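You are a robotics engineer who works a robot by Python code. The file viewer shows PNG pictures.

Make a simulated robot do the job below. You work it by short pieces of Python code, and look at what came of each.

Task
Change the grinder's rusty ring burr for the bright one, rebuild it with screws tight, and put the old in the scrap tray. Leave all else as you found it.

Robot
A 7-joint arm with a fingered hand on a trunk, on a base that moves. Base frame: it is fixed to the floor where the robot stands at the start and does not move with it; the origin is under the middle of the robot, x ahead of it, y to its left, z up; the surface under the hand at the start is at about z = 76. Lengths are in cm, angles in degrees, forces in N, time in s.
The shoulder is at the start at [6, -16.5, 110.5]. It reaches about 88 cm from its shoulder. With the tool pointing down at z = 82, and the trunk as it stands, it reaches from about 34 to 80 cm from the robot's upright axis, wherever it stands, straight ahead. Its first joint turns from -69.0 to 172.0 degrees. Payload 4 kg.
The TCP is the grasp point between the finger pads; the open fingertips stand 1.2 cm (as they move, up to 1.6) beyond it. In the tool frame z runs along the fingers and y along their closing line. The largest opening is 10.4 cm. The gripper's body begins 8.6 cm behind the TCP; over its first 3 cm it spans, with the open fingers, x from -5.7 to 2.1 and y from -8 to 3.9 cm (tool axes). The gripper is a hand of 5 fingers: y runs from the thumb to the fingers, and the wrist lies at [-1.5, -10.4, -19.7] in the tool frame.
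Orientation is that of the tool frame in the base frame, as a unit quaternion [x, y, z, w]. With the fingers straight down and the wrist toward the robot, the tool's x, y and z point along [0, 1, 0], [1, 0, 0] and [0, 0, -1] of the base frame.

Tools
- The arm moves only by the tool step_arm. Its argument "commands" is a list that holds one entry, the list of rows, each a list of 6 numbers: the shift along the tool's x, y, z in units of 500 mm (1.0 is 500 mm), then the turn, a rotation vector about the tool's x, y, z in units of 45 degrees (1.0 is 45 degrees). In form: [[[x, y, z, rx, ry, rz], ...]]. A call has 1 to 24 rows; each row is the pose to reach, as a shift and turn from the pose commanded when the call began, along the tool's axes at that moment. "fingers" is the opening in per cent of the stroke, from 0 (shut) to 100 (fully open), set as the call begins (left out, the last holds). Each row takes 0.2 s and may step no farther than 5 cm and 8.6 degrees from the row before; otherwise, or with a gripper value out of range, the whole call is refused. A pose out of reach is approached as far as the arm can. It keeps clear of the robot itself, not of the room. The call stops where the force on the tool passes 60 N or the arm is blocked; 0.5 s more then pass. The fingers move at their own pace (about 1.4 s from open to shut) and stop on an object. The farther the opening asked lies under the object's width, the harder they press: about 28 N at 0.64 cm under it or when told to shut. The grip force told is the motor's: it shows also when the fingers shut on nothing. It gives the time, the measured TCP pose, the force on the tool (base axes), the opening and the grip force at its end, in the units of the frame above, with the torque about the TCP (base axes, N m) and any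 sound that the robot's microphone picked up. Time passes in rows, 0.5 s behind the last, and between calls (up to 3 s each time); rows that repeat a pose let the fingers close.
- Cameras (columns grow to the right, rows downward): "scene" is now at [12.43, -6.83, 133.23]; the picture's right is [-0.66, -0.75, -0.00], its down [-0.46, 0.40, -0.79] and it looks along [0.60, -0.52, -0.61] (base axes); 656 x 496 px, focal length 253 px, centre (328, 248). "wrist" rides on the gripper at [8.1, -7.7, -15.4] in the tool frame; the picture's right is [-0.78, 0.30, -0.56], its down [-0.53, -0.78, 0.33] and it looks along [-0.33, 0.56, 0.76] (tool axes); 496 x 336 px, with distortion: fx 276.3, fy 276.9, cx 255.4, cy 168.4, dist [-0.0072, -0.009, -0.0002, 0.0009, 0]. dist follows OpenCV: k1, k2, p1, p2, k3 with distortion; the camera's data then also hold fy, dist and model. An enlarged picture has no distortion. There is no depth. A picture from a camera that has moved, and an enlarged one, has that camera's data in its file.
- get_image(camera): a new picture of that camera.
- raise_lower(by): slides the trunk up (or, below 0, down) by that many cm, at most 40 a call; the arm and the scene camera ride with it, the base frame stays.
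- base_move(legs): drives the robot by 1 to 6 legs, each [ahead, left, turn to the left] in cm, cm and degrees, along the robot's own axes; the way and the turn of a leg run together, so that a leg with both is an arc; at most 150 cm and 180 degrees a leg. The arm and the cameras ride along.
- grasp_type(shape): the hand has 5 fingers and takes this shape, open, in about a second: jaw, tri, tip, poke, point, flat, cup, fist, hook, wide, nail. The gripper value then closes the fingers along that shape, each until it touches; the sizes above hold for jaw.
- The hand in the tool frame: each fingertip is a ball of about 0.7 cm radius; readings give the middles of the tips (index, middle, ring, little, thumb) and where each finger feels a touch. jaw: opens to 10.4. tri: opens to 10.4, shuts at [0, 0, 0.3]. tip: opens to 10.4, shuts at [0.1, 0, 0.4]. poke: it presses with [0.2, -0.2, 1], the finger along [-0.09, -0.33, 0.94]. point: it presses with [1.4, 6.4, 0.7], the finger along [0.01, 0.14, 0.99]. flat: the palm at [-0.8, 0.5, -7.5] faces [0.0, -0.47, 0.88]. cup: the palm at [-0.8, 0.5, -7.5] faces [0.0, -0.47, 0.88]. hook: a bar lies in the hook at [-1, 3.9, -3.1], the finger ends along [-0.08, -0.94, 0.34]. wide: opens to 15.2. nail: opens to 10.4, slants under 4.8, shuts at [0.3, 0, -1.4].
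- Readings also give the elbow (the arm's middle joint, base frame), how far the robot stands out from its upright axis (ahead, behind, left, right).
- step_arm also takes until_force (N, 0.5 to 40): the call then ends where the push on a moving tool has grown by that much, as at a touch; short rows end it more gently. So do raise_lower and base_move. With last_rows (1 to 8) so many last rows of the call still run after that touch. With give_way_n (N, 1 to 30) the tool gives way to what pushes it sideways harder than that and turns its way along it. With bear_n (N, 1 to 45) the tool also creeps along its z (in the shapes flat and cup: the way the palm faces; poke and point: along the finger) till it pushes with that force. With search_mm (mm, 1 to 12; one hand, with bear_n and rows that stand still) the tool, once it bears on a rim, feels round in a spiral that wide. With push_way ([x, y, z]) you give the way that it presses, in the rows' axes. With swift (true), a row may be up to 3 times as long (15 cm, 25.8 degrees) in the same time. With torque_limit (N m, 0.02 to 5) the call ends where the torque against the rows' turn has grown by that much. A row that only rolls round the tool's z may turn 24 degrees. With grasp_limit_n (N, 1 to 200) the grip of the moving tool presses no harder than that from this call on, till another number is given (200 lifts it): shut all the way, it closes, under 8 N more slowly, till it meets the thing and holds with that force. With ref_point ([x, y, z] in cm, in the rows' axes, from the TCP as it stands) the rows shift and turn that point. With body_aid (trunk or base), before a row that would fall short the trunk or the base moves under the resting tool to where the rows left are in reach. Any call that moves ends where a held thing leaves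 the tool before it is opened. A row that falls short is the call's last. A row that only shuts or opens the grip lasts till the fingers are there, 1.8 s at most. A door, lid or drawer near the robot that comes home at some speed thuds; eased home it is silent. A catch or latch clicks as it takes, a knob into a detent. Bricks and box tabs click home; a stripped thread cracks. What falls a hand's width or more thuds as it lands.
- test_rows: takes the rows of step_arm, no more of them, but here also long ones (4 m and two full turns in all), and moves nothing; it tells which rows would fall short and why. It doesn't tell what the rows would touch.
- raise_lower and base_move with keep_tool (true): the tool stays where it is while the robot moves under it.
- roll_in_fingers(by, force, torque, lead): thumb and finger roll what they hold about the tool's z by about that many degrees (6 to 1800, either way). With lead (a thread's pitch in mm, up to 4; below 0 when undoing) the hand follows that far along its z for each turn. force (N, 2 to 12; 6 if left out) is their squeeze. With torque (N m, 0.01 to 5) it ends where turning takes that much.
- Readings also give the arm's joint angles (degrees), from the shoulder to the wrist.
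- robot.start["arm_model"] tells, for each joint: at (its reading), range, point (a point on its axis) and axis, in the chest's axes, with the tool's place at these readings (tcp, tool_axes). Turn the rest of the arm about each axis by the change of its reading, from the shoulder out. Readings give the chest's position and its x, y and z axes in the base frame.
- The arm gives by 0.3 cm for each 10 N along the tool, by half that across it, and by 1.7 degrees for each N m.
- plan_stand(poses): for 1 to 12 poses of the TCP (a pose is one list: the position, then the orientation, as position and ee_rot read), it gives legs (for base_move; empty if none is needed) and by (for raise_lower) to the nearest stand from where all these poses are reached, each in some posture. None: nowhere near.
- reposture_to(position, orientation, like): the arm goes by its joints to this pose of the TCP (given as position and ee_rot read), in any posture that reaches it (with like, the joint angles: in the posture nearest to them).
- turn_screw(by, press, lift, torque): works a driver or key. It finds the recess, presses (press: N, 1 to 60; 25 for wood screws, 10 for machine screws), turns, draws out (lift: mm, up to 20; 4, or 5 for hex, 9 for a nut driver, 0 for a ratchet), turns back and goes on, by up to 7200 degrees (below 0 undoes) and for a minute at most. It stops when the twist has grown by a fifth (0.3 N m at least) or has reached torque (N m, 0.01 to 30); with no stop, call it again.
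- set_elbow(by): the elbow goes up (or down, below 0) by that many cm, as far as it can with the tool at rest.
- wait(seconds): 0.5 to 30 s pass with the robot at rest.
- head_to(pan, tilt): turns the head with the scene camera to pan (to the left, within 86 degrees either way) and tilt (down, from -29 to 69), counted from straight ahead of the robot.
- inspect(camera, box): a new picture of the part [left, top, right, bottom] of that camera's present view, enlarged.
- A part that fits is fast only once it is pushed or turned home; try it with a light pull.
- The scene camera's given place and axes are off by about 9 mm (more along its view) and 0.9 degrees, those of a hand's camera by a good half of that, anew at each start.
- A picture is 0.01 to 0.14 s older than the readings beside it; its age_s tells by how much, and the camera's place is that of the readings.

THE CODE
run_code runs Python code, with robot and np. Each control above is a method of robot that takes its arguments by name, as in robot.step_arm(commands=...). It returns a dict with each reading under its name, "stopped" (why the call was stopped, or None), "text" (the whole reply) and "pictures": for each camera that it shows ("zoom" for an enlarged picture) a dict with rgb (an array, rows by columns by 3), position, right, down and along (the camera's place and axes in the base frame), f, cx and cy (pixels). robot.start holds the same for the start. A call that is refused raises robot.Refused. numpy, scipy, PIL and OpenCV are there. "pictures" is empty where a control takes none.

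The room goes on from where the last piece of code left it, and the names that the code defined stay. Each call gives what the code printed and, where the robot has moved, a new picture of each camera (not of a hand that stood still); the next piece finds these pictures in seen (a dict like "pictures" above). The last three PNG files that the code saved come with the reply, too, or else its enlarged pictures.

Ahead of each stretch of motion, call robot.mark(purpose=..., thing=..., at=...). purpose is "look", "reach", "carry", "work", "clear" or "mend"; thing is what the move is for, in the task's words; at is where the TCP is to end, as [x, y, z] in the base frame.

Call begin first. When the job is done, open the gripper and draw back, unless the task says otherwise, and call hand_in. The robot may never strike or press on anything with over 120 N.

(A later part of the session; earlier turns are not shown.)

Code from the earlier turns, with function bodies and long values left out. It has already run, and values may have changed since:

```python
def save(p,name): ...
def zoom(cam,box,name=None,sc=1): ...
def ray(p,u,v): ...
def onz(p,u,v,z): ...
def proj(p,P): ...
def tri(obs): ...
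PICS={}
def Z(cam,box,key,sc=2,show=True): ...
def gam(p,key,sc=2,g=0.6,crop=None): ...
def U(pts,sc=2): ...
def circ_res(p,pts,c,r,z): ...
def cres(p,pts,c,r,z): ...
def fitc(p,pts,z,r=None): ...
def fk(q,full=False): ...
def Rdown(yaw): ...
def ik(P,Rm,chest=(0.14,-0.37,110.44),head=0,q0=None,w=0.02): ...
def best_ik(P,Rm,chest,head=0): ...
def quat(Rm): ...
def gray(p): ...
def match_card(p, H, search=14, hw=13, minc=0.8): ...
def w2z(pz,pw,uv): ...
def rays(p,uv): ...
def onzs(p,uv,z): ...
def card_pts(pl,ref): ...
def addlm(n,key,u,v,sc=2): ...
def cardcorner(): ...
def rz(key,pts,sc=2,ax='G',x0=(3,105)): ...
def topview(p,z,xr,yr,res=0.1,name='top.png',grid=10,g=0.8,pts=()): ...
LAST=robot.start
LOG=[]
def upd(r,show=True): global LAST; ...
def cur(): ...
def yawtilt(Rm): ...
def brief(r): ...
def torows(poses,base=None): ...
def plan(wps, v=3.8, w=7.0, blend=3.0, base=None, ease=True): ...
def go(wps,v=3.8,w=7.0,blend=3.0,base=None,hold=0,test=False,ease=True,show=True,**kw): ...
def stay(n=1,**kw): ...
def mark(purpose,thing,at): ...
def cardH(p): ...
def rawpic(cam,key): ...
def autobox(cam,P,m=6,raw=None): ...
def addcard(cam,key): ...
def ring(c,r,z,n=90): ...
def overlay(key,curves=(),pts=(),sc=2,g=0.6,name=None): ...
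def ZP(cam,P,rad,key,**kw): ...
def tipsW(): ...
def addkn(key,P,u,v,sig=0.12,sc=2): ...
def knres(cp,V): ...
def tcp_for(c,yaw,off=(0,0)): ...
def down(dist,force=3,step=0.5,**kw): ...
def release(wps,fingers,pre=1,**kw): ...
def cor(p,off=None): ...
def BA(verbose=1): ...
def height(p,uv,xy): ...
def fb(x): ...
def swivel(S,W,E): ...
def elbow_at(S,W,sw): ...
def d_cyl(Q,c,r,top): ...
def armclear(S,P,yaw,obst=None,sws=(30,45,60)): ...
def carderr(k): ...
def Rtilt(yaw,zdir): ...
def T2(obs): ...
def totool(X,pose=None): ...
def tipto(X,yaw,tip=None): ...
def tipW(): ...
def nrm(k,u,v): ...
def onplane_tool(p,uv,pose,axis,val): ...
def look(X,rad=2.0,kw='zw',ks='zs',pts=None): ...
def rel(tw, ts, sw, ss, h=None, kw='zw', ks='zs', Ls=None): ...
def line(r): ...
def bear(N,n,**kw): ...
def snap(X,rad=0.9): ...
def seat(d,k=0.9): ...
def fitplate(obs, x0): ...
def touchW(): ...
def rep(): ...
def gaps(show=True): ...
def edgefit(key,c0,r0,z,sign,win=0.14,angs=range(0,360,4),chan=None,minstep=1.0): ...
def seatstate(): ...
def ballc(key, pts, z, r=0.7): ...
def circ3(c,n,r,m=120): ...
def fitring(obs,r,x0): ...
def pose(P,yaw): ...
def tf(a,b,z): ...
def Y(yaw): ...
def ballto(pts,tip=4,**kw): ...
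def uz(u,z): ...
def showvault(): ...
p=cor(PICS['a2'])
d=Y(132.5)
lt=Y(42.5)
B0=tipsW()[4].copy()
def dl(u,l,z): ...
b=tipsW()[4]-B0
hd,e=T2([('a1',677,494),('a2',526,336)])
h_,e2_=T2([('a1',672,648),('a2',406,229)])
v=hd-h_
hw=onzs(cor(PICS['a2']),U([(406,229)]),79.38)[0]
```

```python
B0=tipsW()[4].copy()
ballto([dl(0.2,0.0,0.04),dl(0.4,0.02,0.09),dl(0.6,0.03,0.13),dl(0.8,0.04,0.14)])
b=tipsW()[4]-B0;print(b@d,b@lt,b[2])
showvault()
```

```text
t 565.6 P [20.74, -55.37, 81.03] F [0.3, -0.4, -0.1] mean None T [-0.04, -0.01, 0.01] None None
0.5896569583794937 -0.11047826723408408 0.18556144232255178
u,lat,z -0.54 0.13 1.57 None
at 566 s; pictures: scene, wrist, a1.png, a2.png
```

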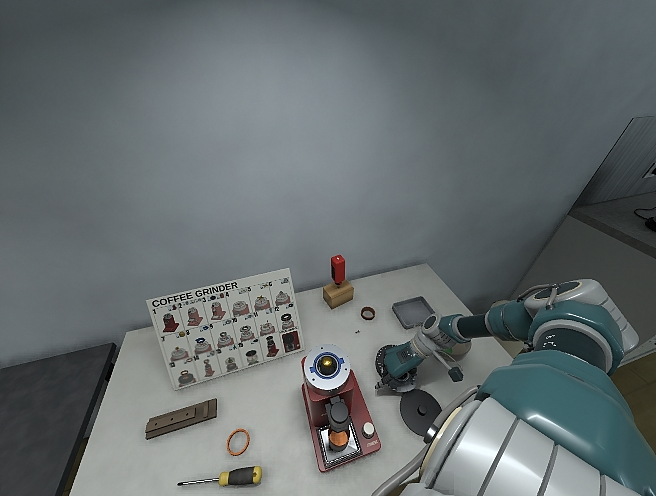

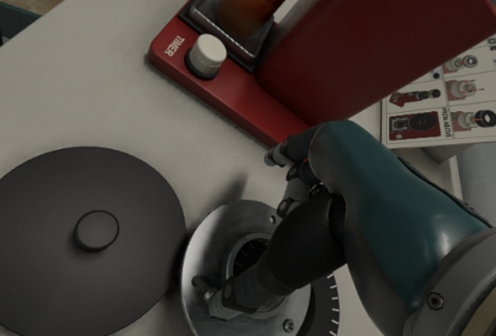

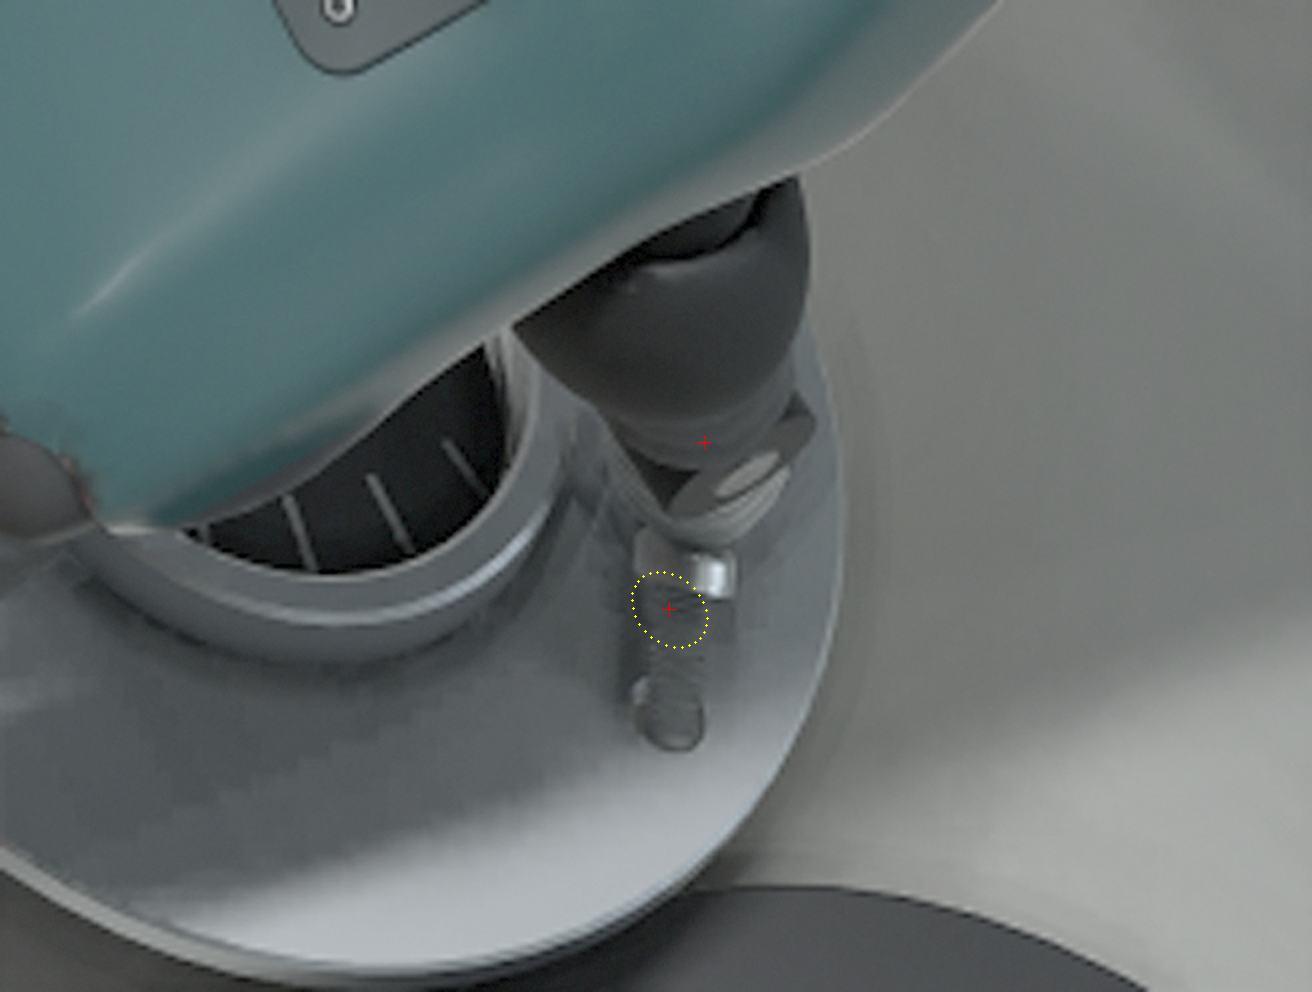

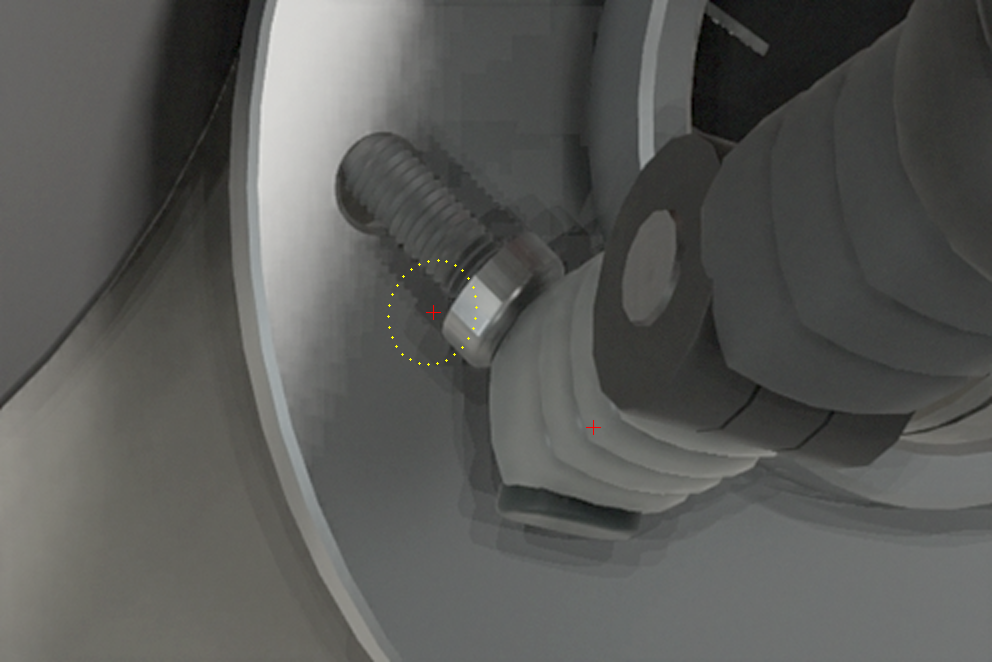

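```python
def vstate(hs,hw_,os_,ow):
    hd,e=T2([('a1',*hs),('a2',*hw_)]);h_,e2_=T2([('a1',*os_),('a2',*ow)]);v=hd-h_
    print('head',hd,'hole',h_,'u',round(v@d,2),'lat',round(v@lt,2),'z',round(v[2],2),'ball',tipsW()[4]-h_,(tipsW()[4]-h_)@d);return hd,h_
vstate((686,568),(504,299),(668,714),(381,184))
print(fitc(cor(PICS['a2']),U([(280,0),(260,130),(265,260),(290,400),(340,540),(400,650)]),79.38,r=5.6))
ZP('scene',np.array([22,-59.5,79.6]),8,'a3');overlay('a3')
```

```text
head [ 17.67 -59.96  80.5 ] hole [ 17.1  -59.16  79.61] u -0.97 lat -0.12 z 0.89 ball [ 1.06 -1.66  1.34] -1.9404788664187578
(array([ 21.91, -58.87,   5.6 ]), np.float64(0.0096096640455255))
at 566 s; pictures: a3.png
```

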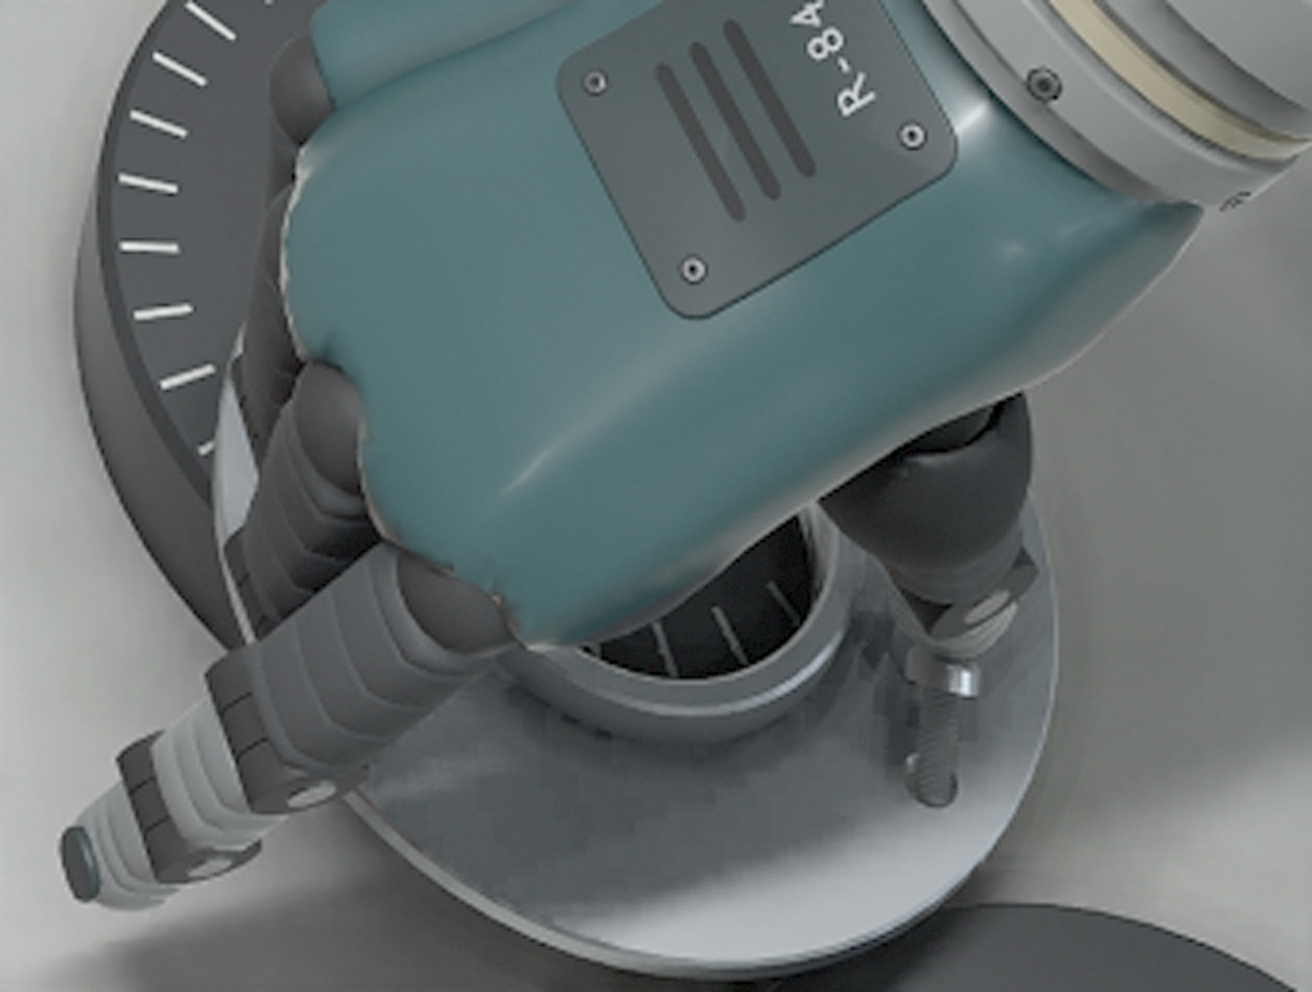

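```python
B0=tipsW()[4].copy()
ballto([dl(0.18,0.03,0.13),dl(0.38,0.06,0.26),dl(0.6,0.1,0.36),dl(0.8,0.12,0.38)])
b=tipsW()[4]-B0;print(b@d,b@lt,b[2])
hole2=np.array([16.9,-58.95,79.45])
def showvault():
    print(LAST.get('touch'))
    ZP('scene',hole2+[0.4,-0.4,0.6],2.5,'a1');ZP('wrist',hole2+[0.4,-0.4,0.6],2.5,'a2')
    for k in('a1','a2'): overlay(k,pts=[tipsW()[4]])
showvault()
```

```text
t 566.9 P [20.33, -54.56, 81.37] F [0.0, -0.8, -0.5] mean None T [-0.02, 0.0, 0.04] None None
0.8741866279386178 0.2449443600765306 0.3400000000000034
[None, None, None, None, [0.38, -5.78, 0.7]]
at 567 s; pictures: scene, wrist, a1.png, a2.png
```

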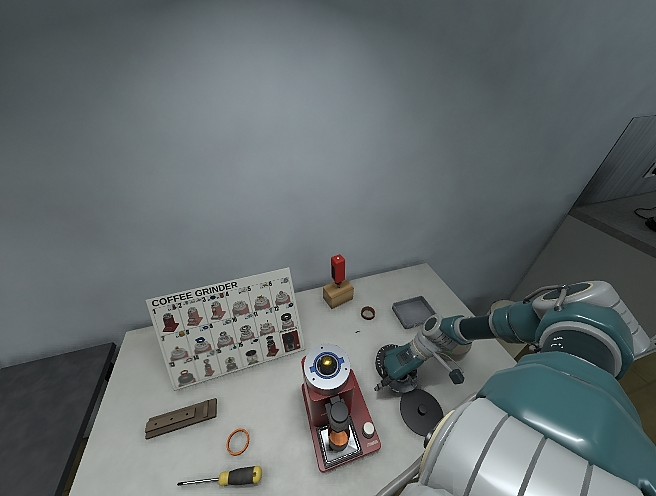

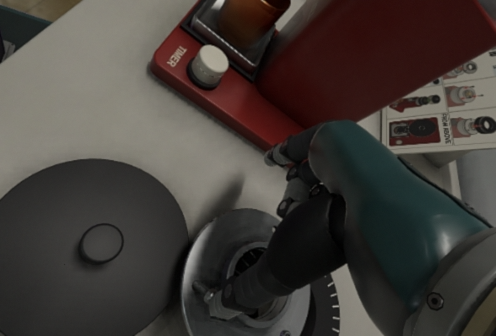

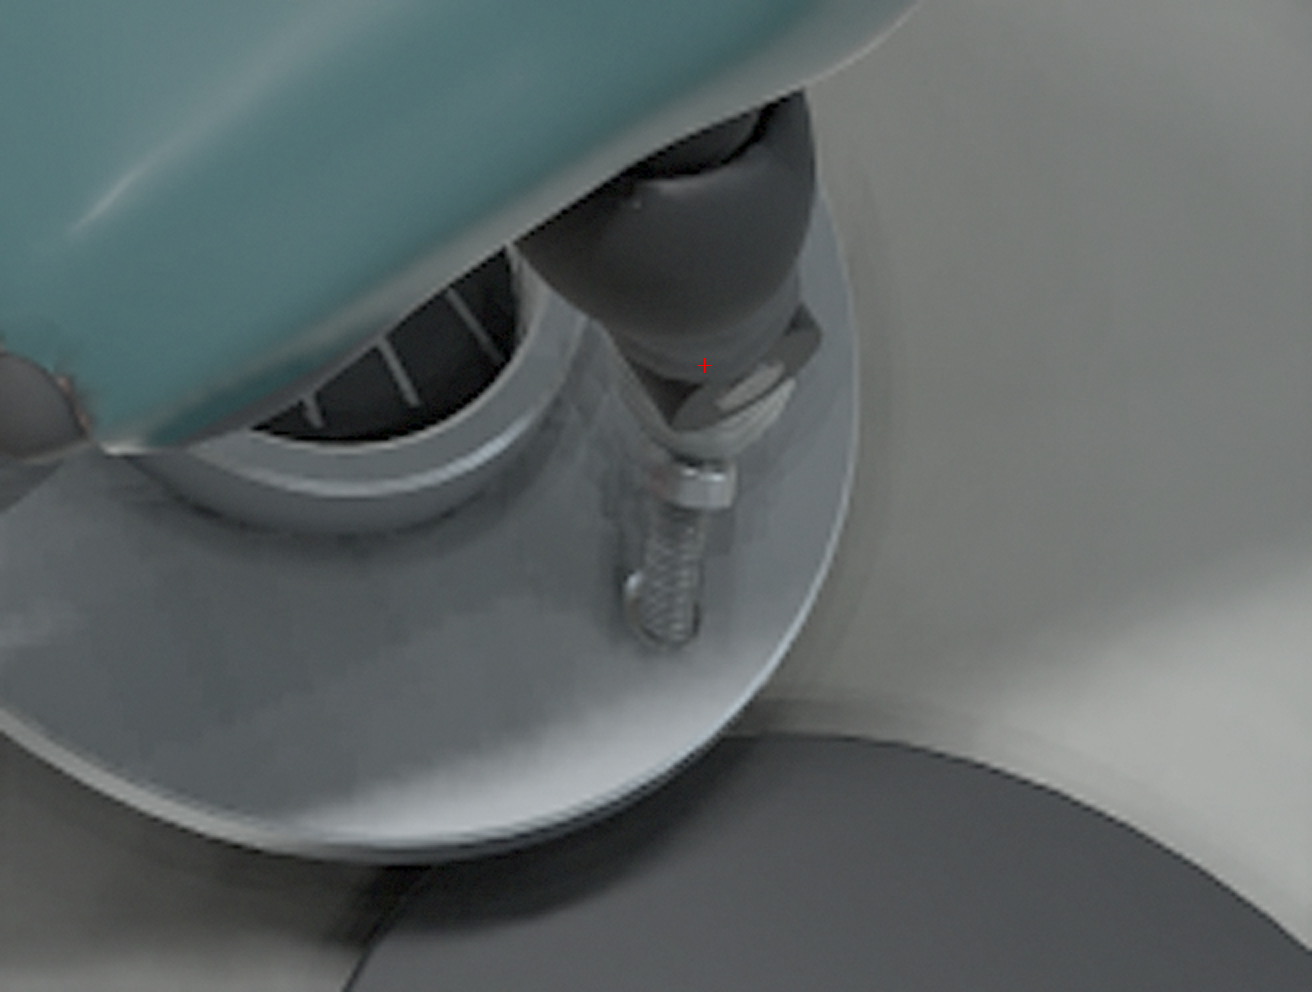

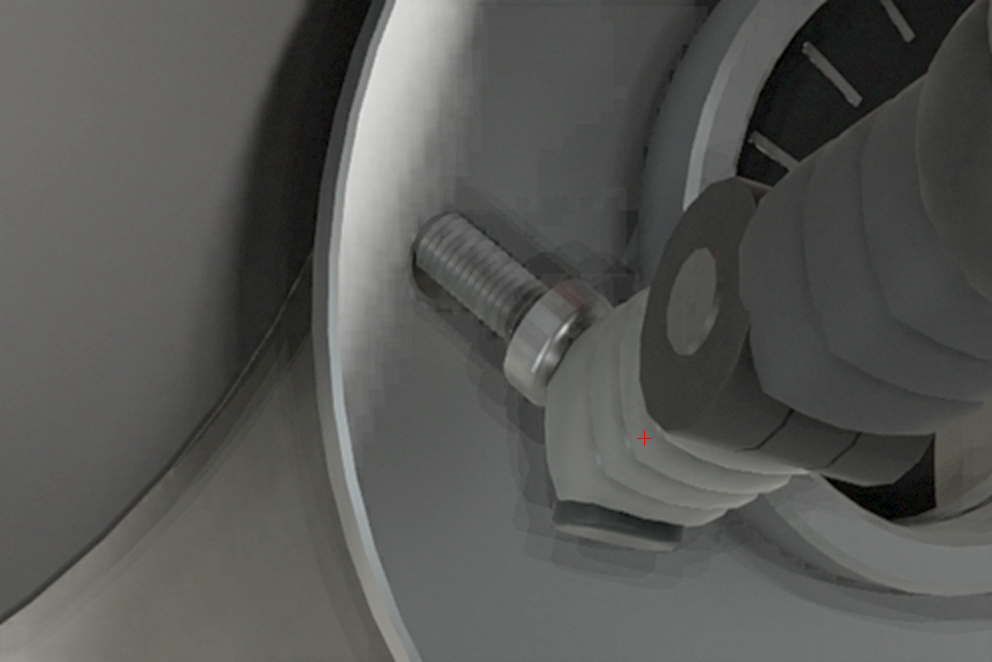

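```python
vstate((690,481),(558,342),(662,608),(450,256))
print(fitc(cor(PICS['a2']),U([(395,0),(355,130),(333,260),(335,400),(365,540),(420,655)]),79.45,r=5.6))
```

```text
head [ 17.28 -59.31  80.74] hole [ 16.87 -58.68  79.64] u -0.74 lat -0.12 z 1.1 ball [ 0.87 -1.33  1.65] -1.570886609395727
(array([ 21.56, -58.76,   5.6 ]), np.float64(0.03156270690852936))
at 567 s; pictures: none, as the robot has not moved
```

```python
B0=tipsW()[4].copy()
ballto([dl(0.2,0.02,0.08),dl(0.4,0.05,0.16),dl(0.65,0.08,0.2),dl(0.9,0.1,0.18),dl(1.1,0.12,0.14)])
b=tipsW()[4]-B0;print(b@d,b@lt,b[2])
hole2=np.array([16.6,-58.4,79.45])
showvault()
```

```text
t 568.2 P [19.58, -53.72, 81.55] F [-0.1, -0.2, 0.5] mean None T [-0.04, 0.03, 0.0] None None
1.1260518011599197 0.014335392096425417 0.19443855767744367
[None, None, None, None, [0.02, -5.84, 0.78]]
at 569 s; pictures: scene, wrist, a1.png, a2.png
```

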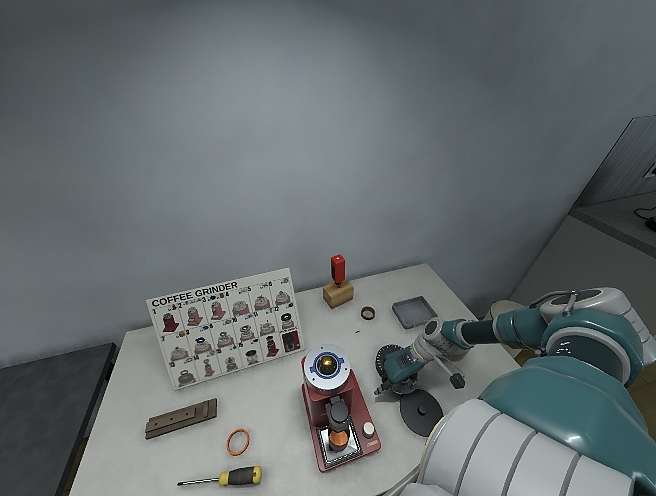

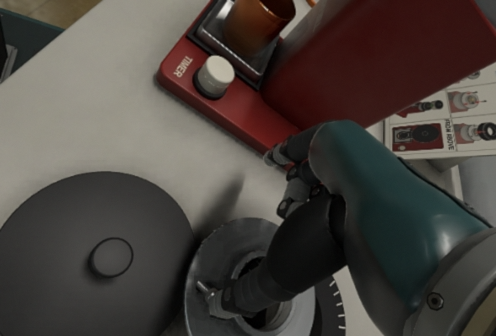

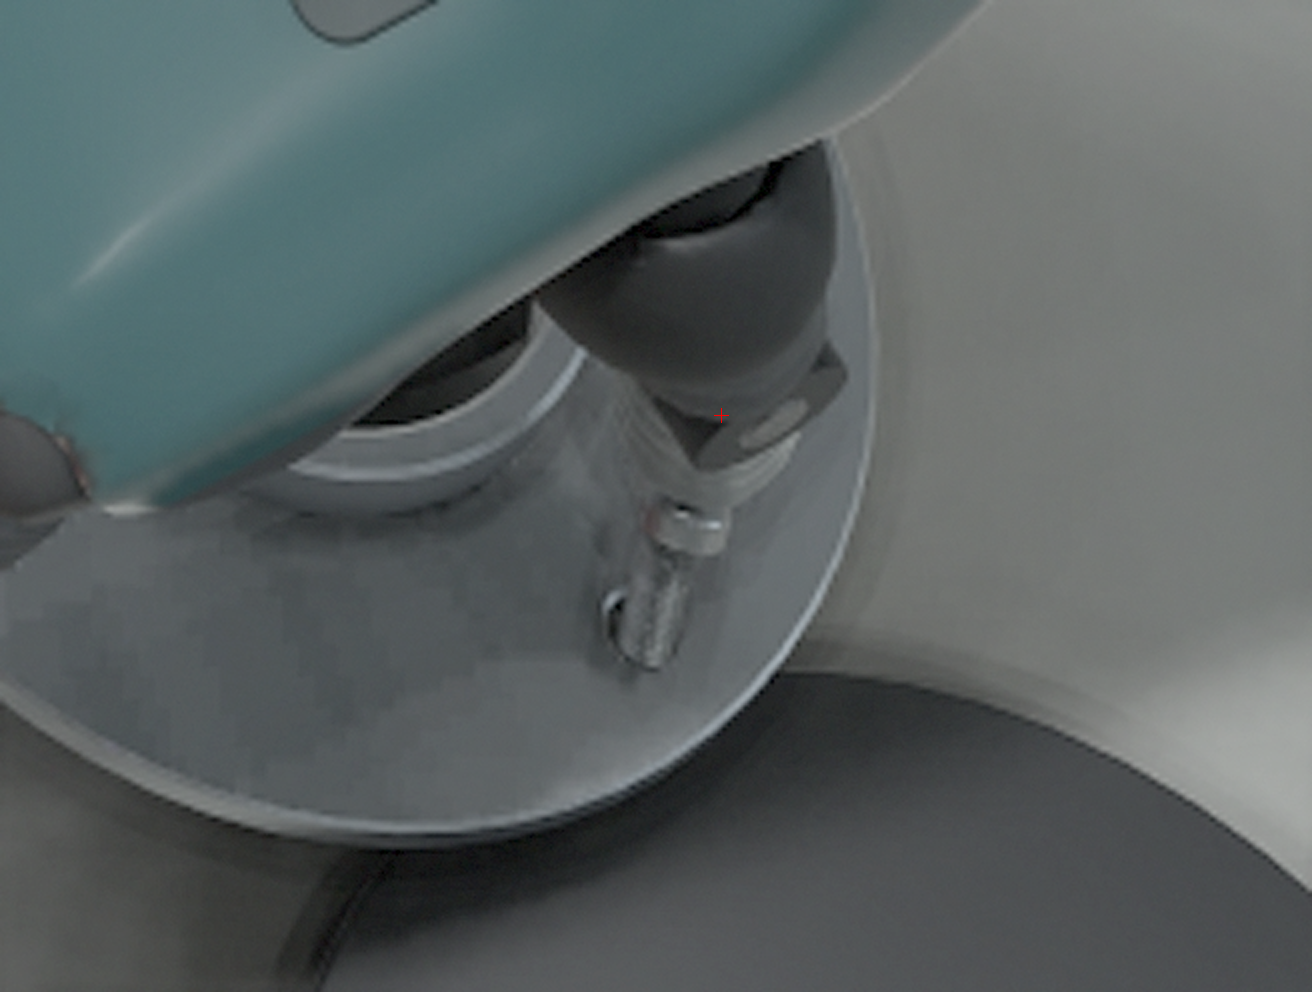

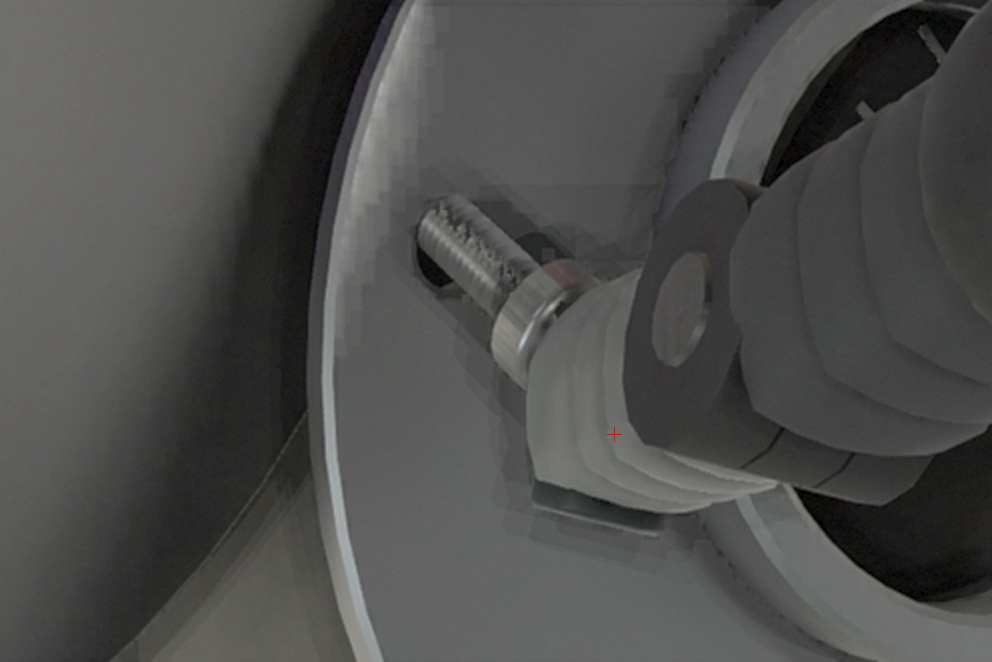

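```python
hd,h_=vstate((688,528),(546,322),(642,628),(449,243))
tp,e=T2([('a1',650,648),('a2',443,216)]);print(tp,e,(tp-h_)@d,(tp-h_)@lt,(tp-h_)[2]);v=hd-tp;print(v@d,v@lt,v[2],np.linalg.norm(v))
obs=[('a2',[(412,0),(370,110),(338,240),(333,380),(348,520),(385,655)],5.55,0),
('a1',[(0,675),(130,760),(300,820),(480,822),(650,768),(790,635),(858,480),(872,330),(845,180)],5.55,0),
('a1',[(300,462),(380,475),(470,458),(540,410),(575,352)],2.78,1.0),
('a2',[(730,165),(760,90),(810,25),(770,510),(820,585),(900,645)],2.78,1.0)]
x,n,e=fitplate(obs,[21.3,-58.5,79.5,0,0]);print(x,n,e,np.degrees(np.arccos(n[2])))
ZP('scene',np.array([22,-59.5,79.6]),9,'a3');overlay('a3')
```

```text
head [ 16.7  -58.41  80.91] hole [ 16.53 -57.9   79.69] u -0.49 lat -0.22 z 1.22 ball [ 0.46 -1.27  1.8 ] -1.2512321996147309
[ 16.37 -57.69  79.94] [np.float64(0.017620403936262678), np.float64(0.017620403936269003)] 0.2661671234323046 0.01631279224952 0.24622020297459812
-0.7598521719479145 -0.23569790436960295 0.9768458428997917 1.2598240457019345
[ 21.16 -58.55  80.01  -0.06  -0.11] [-0.11  0.06  0.99] 0.04062266823437755 7.218460796543057
at 571 s; pictures: a3.png
```

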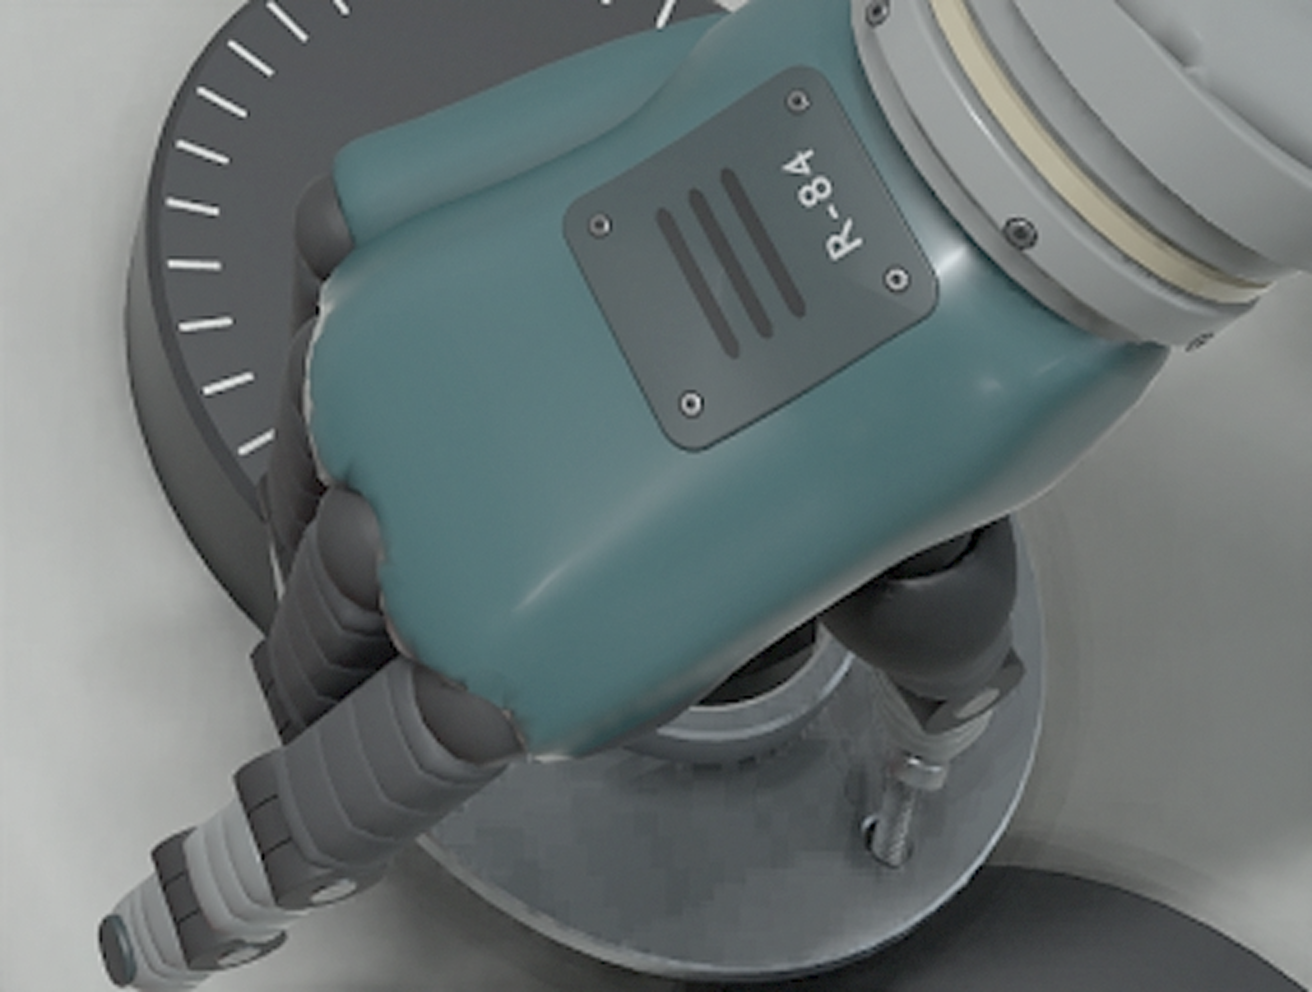

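```python
B0=tipsW()[4].copy();d=Y(112);lt=Y(22)
mark('mend','screw',cur()[0]-1.1*d+[0,0,-0.8])
ballto([dl(-0.2,0,-0.08),dl(-0.42,0,-0.24),dl(-0.62,0,-0.45),dl(-0.8,0,-0.7),dl(-1.0,0,-0.9),dl(-1.3,0,-0.9)])
b=tipsW()[4]-B0;print(b@d,b@lt,b[2])
showvault()
```

```text
t 572.4 P [20.13, -54.92, 80.6] F [-0.1, -0.5, -0.2] mean None T [0.01, 0.01, 0.0] None None
-1.3186266348858409 0.06062894480494411 -0.9644385576774539
None
at 573 s; pictures: scene, wrist, a1.png, a2.png
```

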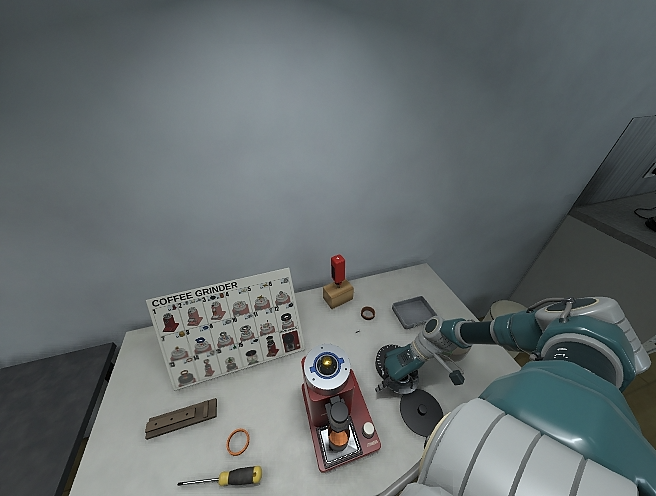

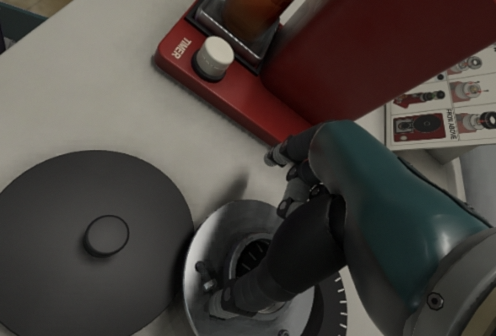

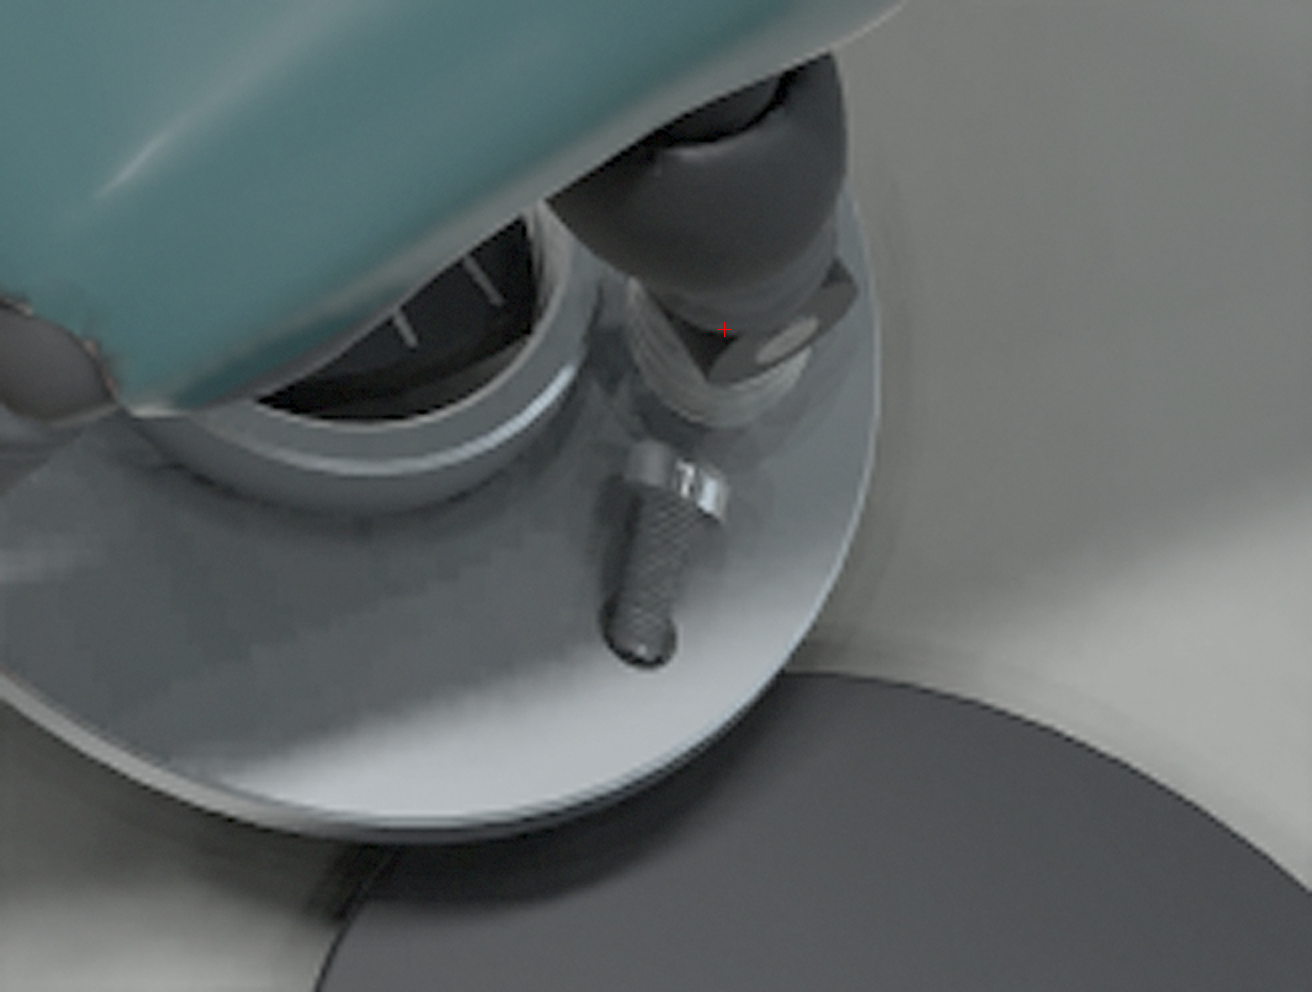

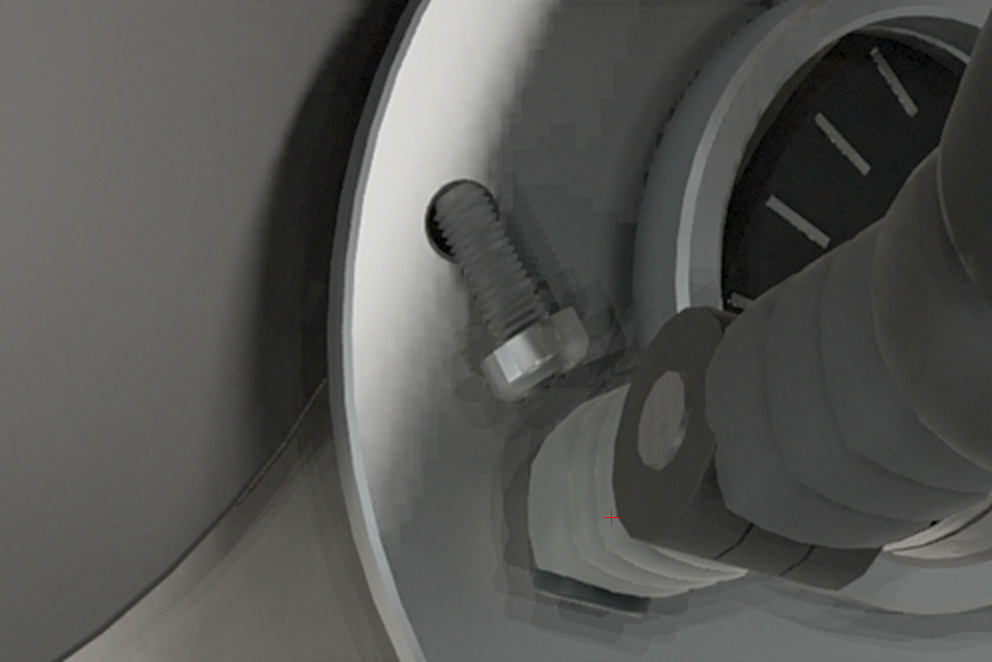

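```python
print(type(LOG),len(LOG),list(LOG[-1].keys()) if isinstance(LOG[-1],dict) else LOG[-1])
for i,r in enumerate(LOG):
    if isinstance(r,dict) and r.get('shape')=='nail' and r['gripper_width']>3.5 and r['clock']<500:
        print(i,r['clock'],r['position'],r['contact_force'],r['gripper_width'],r['finger_force'],r['fingertips'][0],r['fingertips'][4],r.get('touch'))
```

```text
<class 'list'> 164 ['stopped', 'text', 'clock', 'position', 'ee_rot', 'contact_force', 'ft_torque', 'gripper_width', 'finger_force', 'shape', 'fingertips', 'joint angles', 'elbow', "joints allow a turn about the tool's z of", 'trunk travel left (down, up)', 'robot x, y, heading', 'stands out', 'chest position', 'chest axes', 'head pan, tilt']
75 405.9 [30.84, -36.94, 112.3] [1.0, 0.4, 0.1] 9.82 0.0 [0.17, 5.68, 0.3] [-0.03, -5.6, 0.33] None
90 439.5 [31.09, -37.24, 102.74] [0.0, 0.0, 0.4] 9.2 0.1 [0.2, 5.6, 0.31] [0.01, -5.83, 0.26] None
91 442.2 [31.31, -37.62, 102.57] [-0.2, 0.6, -0.3] 6.22 0.0 [-0.06, 3.83, -0.29] [0.01, -3.89, -0.36] None
92 444.2 [30.78, -37.58, 100.59] [0.3, 0.6, 0.8] 6.27 0.0 [-0.06, 3.83, -0.29] [0.01, -3.89, -0.36] None
93 446.4 [30.8, -37.54, 100.46] [-0.4, -1.1, 0.9] 5.43 4.4 [0.01, 3.12, -0.83] [-0.03, -3.38, -0.99] [[-0.11, 2.95, -0.33], None, None, None, [-0.23, -2.94, -0.22]]
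94 447.9 [30.75, -37.5, 99.89] [-0.9, -0.2, 14.0] 5.25 1.0 [0.09, 3.31, -1.07] [-0.01, -3.35, -1.21] [[0.45, 3.0, -0.26], None, None, None, [-0.3, -2.98, -0.33]]
95 449.3 [30.76, -37.53, 99.85] [-1.5, -0.7, 7.2] 5.21 10.1 [-0.08, 3.28, -1.05] [0.02, -3.34, -1.23] [[0.03, 2.95, -0.68], None, None, None, [-0.21, -2.97, -0.47]]
96 450.7 [30.76, -37.72, 100.12] [0.5, 0.2, -0.2] 5.26 10.3 [0.02, 3.14, -1.0] [0.0, -3.2, -1.08] [[0.01, 2.97, -0.37], None, None, None, [-0.19, -2.87, -0.28]]
97 452.0 [30.63, -37.53, 100.89] [-0.2, -0.2, -1.0] 5.26 10.1 [0.02, 3.14, -1.0] [0.0, -3.2, -1.08] [[-0.01, 2.89, -0.34], None, None, None, [-0.16, -2.83, -0.26]]
98 453.5 [30.71, -37.62, 103.38] [-0.7, -0.3, -0.9] 5.26 10.3 [0.02, 3.14, -1.0] [0.0, -3.2, -1.08] [[0.06, 2.88, -0.39], None, None, None, [-0.17, -2.78, -0.32]]
99 458.2 [22.25, -58.68, 81.45] [-0.2, 0.0, -1.0] 5.28 10.3 [0.02, 3.14, -1.0] [-0.01, -3.13, -1.2] [[-0.05, 2.96, -0.43], None, None, None, [-0.05, -2.75, -0.34]]
100 460.5 [22.33, -58.55, 79.16] [-0.5, -0.2, 1.0] 5.26 9.8 [-0.06, 3.24, -1.08] [-0.02, -3.23, -1.24] [[0.0, 2.87, -0.38], None, None, None, [-0.1, -2.84, -0.43]]
101 462.0 [22.21, -58.86, 84.24] [-0.4, 0.8, -1.1] 6.13 0.1 [-0.01, 3.65, -0.44] [-0.12, -3.68, -0.38] [None, None, None, None, [-0.47, -3.69, 0.47]]
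102 464.6 [22.43, -57.39, 80.66] [0.5, 0.0, 0.1] 6.14 0.0 [0.01, 3.69, -0.4] [-0.07, -3.9, -0.41] None
103 466.9 [22.44, -57.38, 89.49] [0.2, -0.7, -0.7] 6.13 0.0 [0.01, 3.69, -0.4] [-0.02, -3.88, -0.46] None
at 573 s; pictures: none, as the robot has not moved
```

```python
pw=cor(PICS['a2']);ps=cor(PICS['a1'])
print(fitc(pw,U([(428,0),(385,100),(355,230),(354,380),(375,520),(420,655)]),79.4,r=5.55))
print(fitc(pw,U([(690,300),(692,220),(715,135),(760,62),(830,12)]),80.4,r=2.78))
print(fitc(ps,U([(0,668),(130,755),(300,815),(480,818),(650,765),(790,635),(858,480),(876,330),(850,190)]),79.4,r=5.55))
print(fitc(ps,U([(200,420),(290,455),(380,466),(470,450),(540,405),(578,345),(588,280)]),80.4,r=2.78))
print(onzs(pw,U([(462,221)]),79.4),onzs(ps,U([(640,627)]),79.4))
print(onzs(pw,U([(535,355)]),79.87),onzs(ps,U([(677,480)]),79.87))
ZP('wrist',np.array([21.2,-58.5,79.6]),7,'a3');overlay('a3',curves=[ring([21.2,-58.5],5.6,79.4)])
```

```text
(array([ 21.25, -58.64,   5.55]), np.float64(0.013457022076149643))
(array([ 21.16, -58.75,   2.78]), np.float64(0.026186097417100512))
(array([ 21.15, -58.67,   5.55]), np.float64(0.029533604208485036))
(array([ 21.12, -58.62,   2.78]), np.float64(0.03234853891944402))
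[[ 16.69 -57.97  79.4 ]] [[ 16.61 -58.05  79.4 ]]
[[ 17.17 -59.11  79.87]] [[ 17.11 -59.2   79.87]]
at 575 s; pictures: a3.png
```

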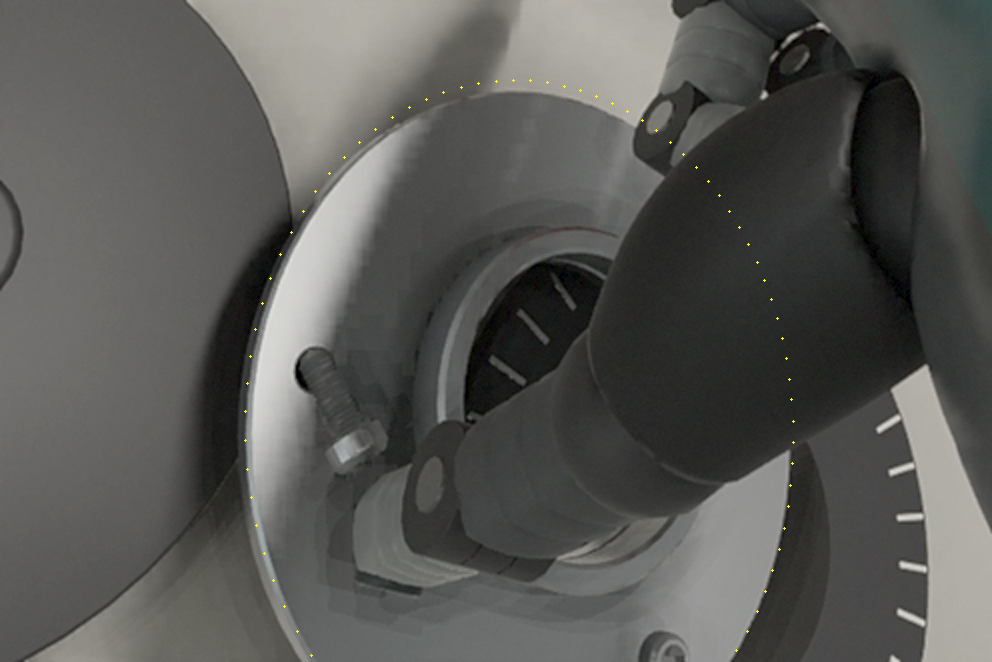

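```python
PLC=np.array([21.17,-58.67,79.4])
G=tcp_for(PLC+[0,0,0.75],50,(-0.13,0.0))
mark('reach','burr plate',G)
P,Rm=cur()
ps=[(P+[0,0,1.2],Rm)]
r=upd(robot.step_arm(commands=[torows(plan([(P+[0,0,2.0],Rm),(G+[0,0,2.4],56)],v=1.6,blend=1))]),False);line(r)
r=go([(G+[0,0,2.0],50),(G,50)],v=0.8,w=4,blend=0.5,fingers=61,grasp_limit_n=4)
T=tipsW()[[0,4]];print(T,np.linalg.norm(T[:,:2]-PLC[:2],axis=1))
ZP('wrist',PLC+[0,0,0.5],6.5,'a2');ZP('scene',PLC+[0,0,0.5],6.5,'a1')
for k in('a1','a2'): overlay(k,curves=[ring(PLC,2.8,80.4),ring(PLC,5.6,79.4)],pts=list(T))
```

```text
t 576.6 P [21.06, -58.42, 82.58] F [0.1, -0.1, 0.3] mean None T [0.02, 0.04, 0.0] None None
t 578.3 P [21.11, -58.77, 80.11] yaw/tilt (np.float64(50.23), array([ 0.25, -0.33])) F [-0.9, -0.5, -0.4] T [-0.01, -0.02, 0.04] w 6.34 ff 0.0 stop None
   tips [[-0.02, 3.95, -0.3], [-0.85, -0.41, -4.65], [-2.55, -0.75, -5.58], [-3.55, -0.84, -6.19], [0.01, -3.89, -0.29]] q [-30.9, 65.9, -11.7, 70.4, 136.4, -42.5, -112.7] elb [-4.01, -58.51, 124.09] chest [-4.46, -11.43, 137.43]
    {"joints allow a turn about the tool's z of": [90.0, -120.0]}
[[ 23.65 -55.75  80.4 ]
 [ 18.61 -61.75  80.41]] [3.84 4.  ]
at 578 s; pictures: scene, wrist, a1.png, a2.png
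```

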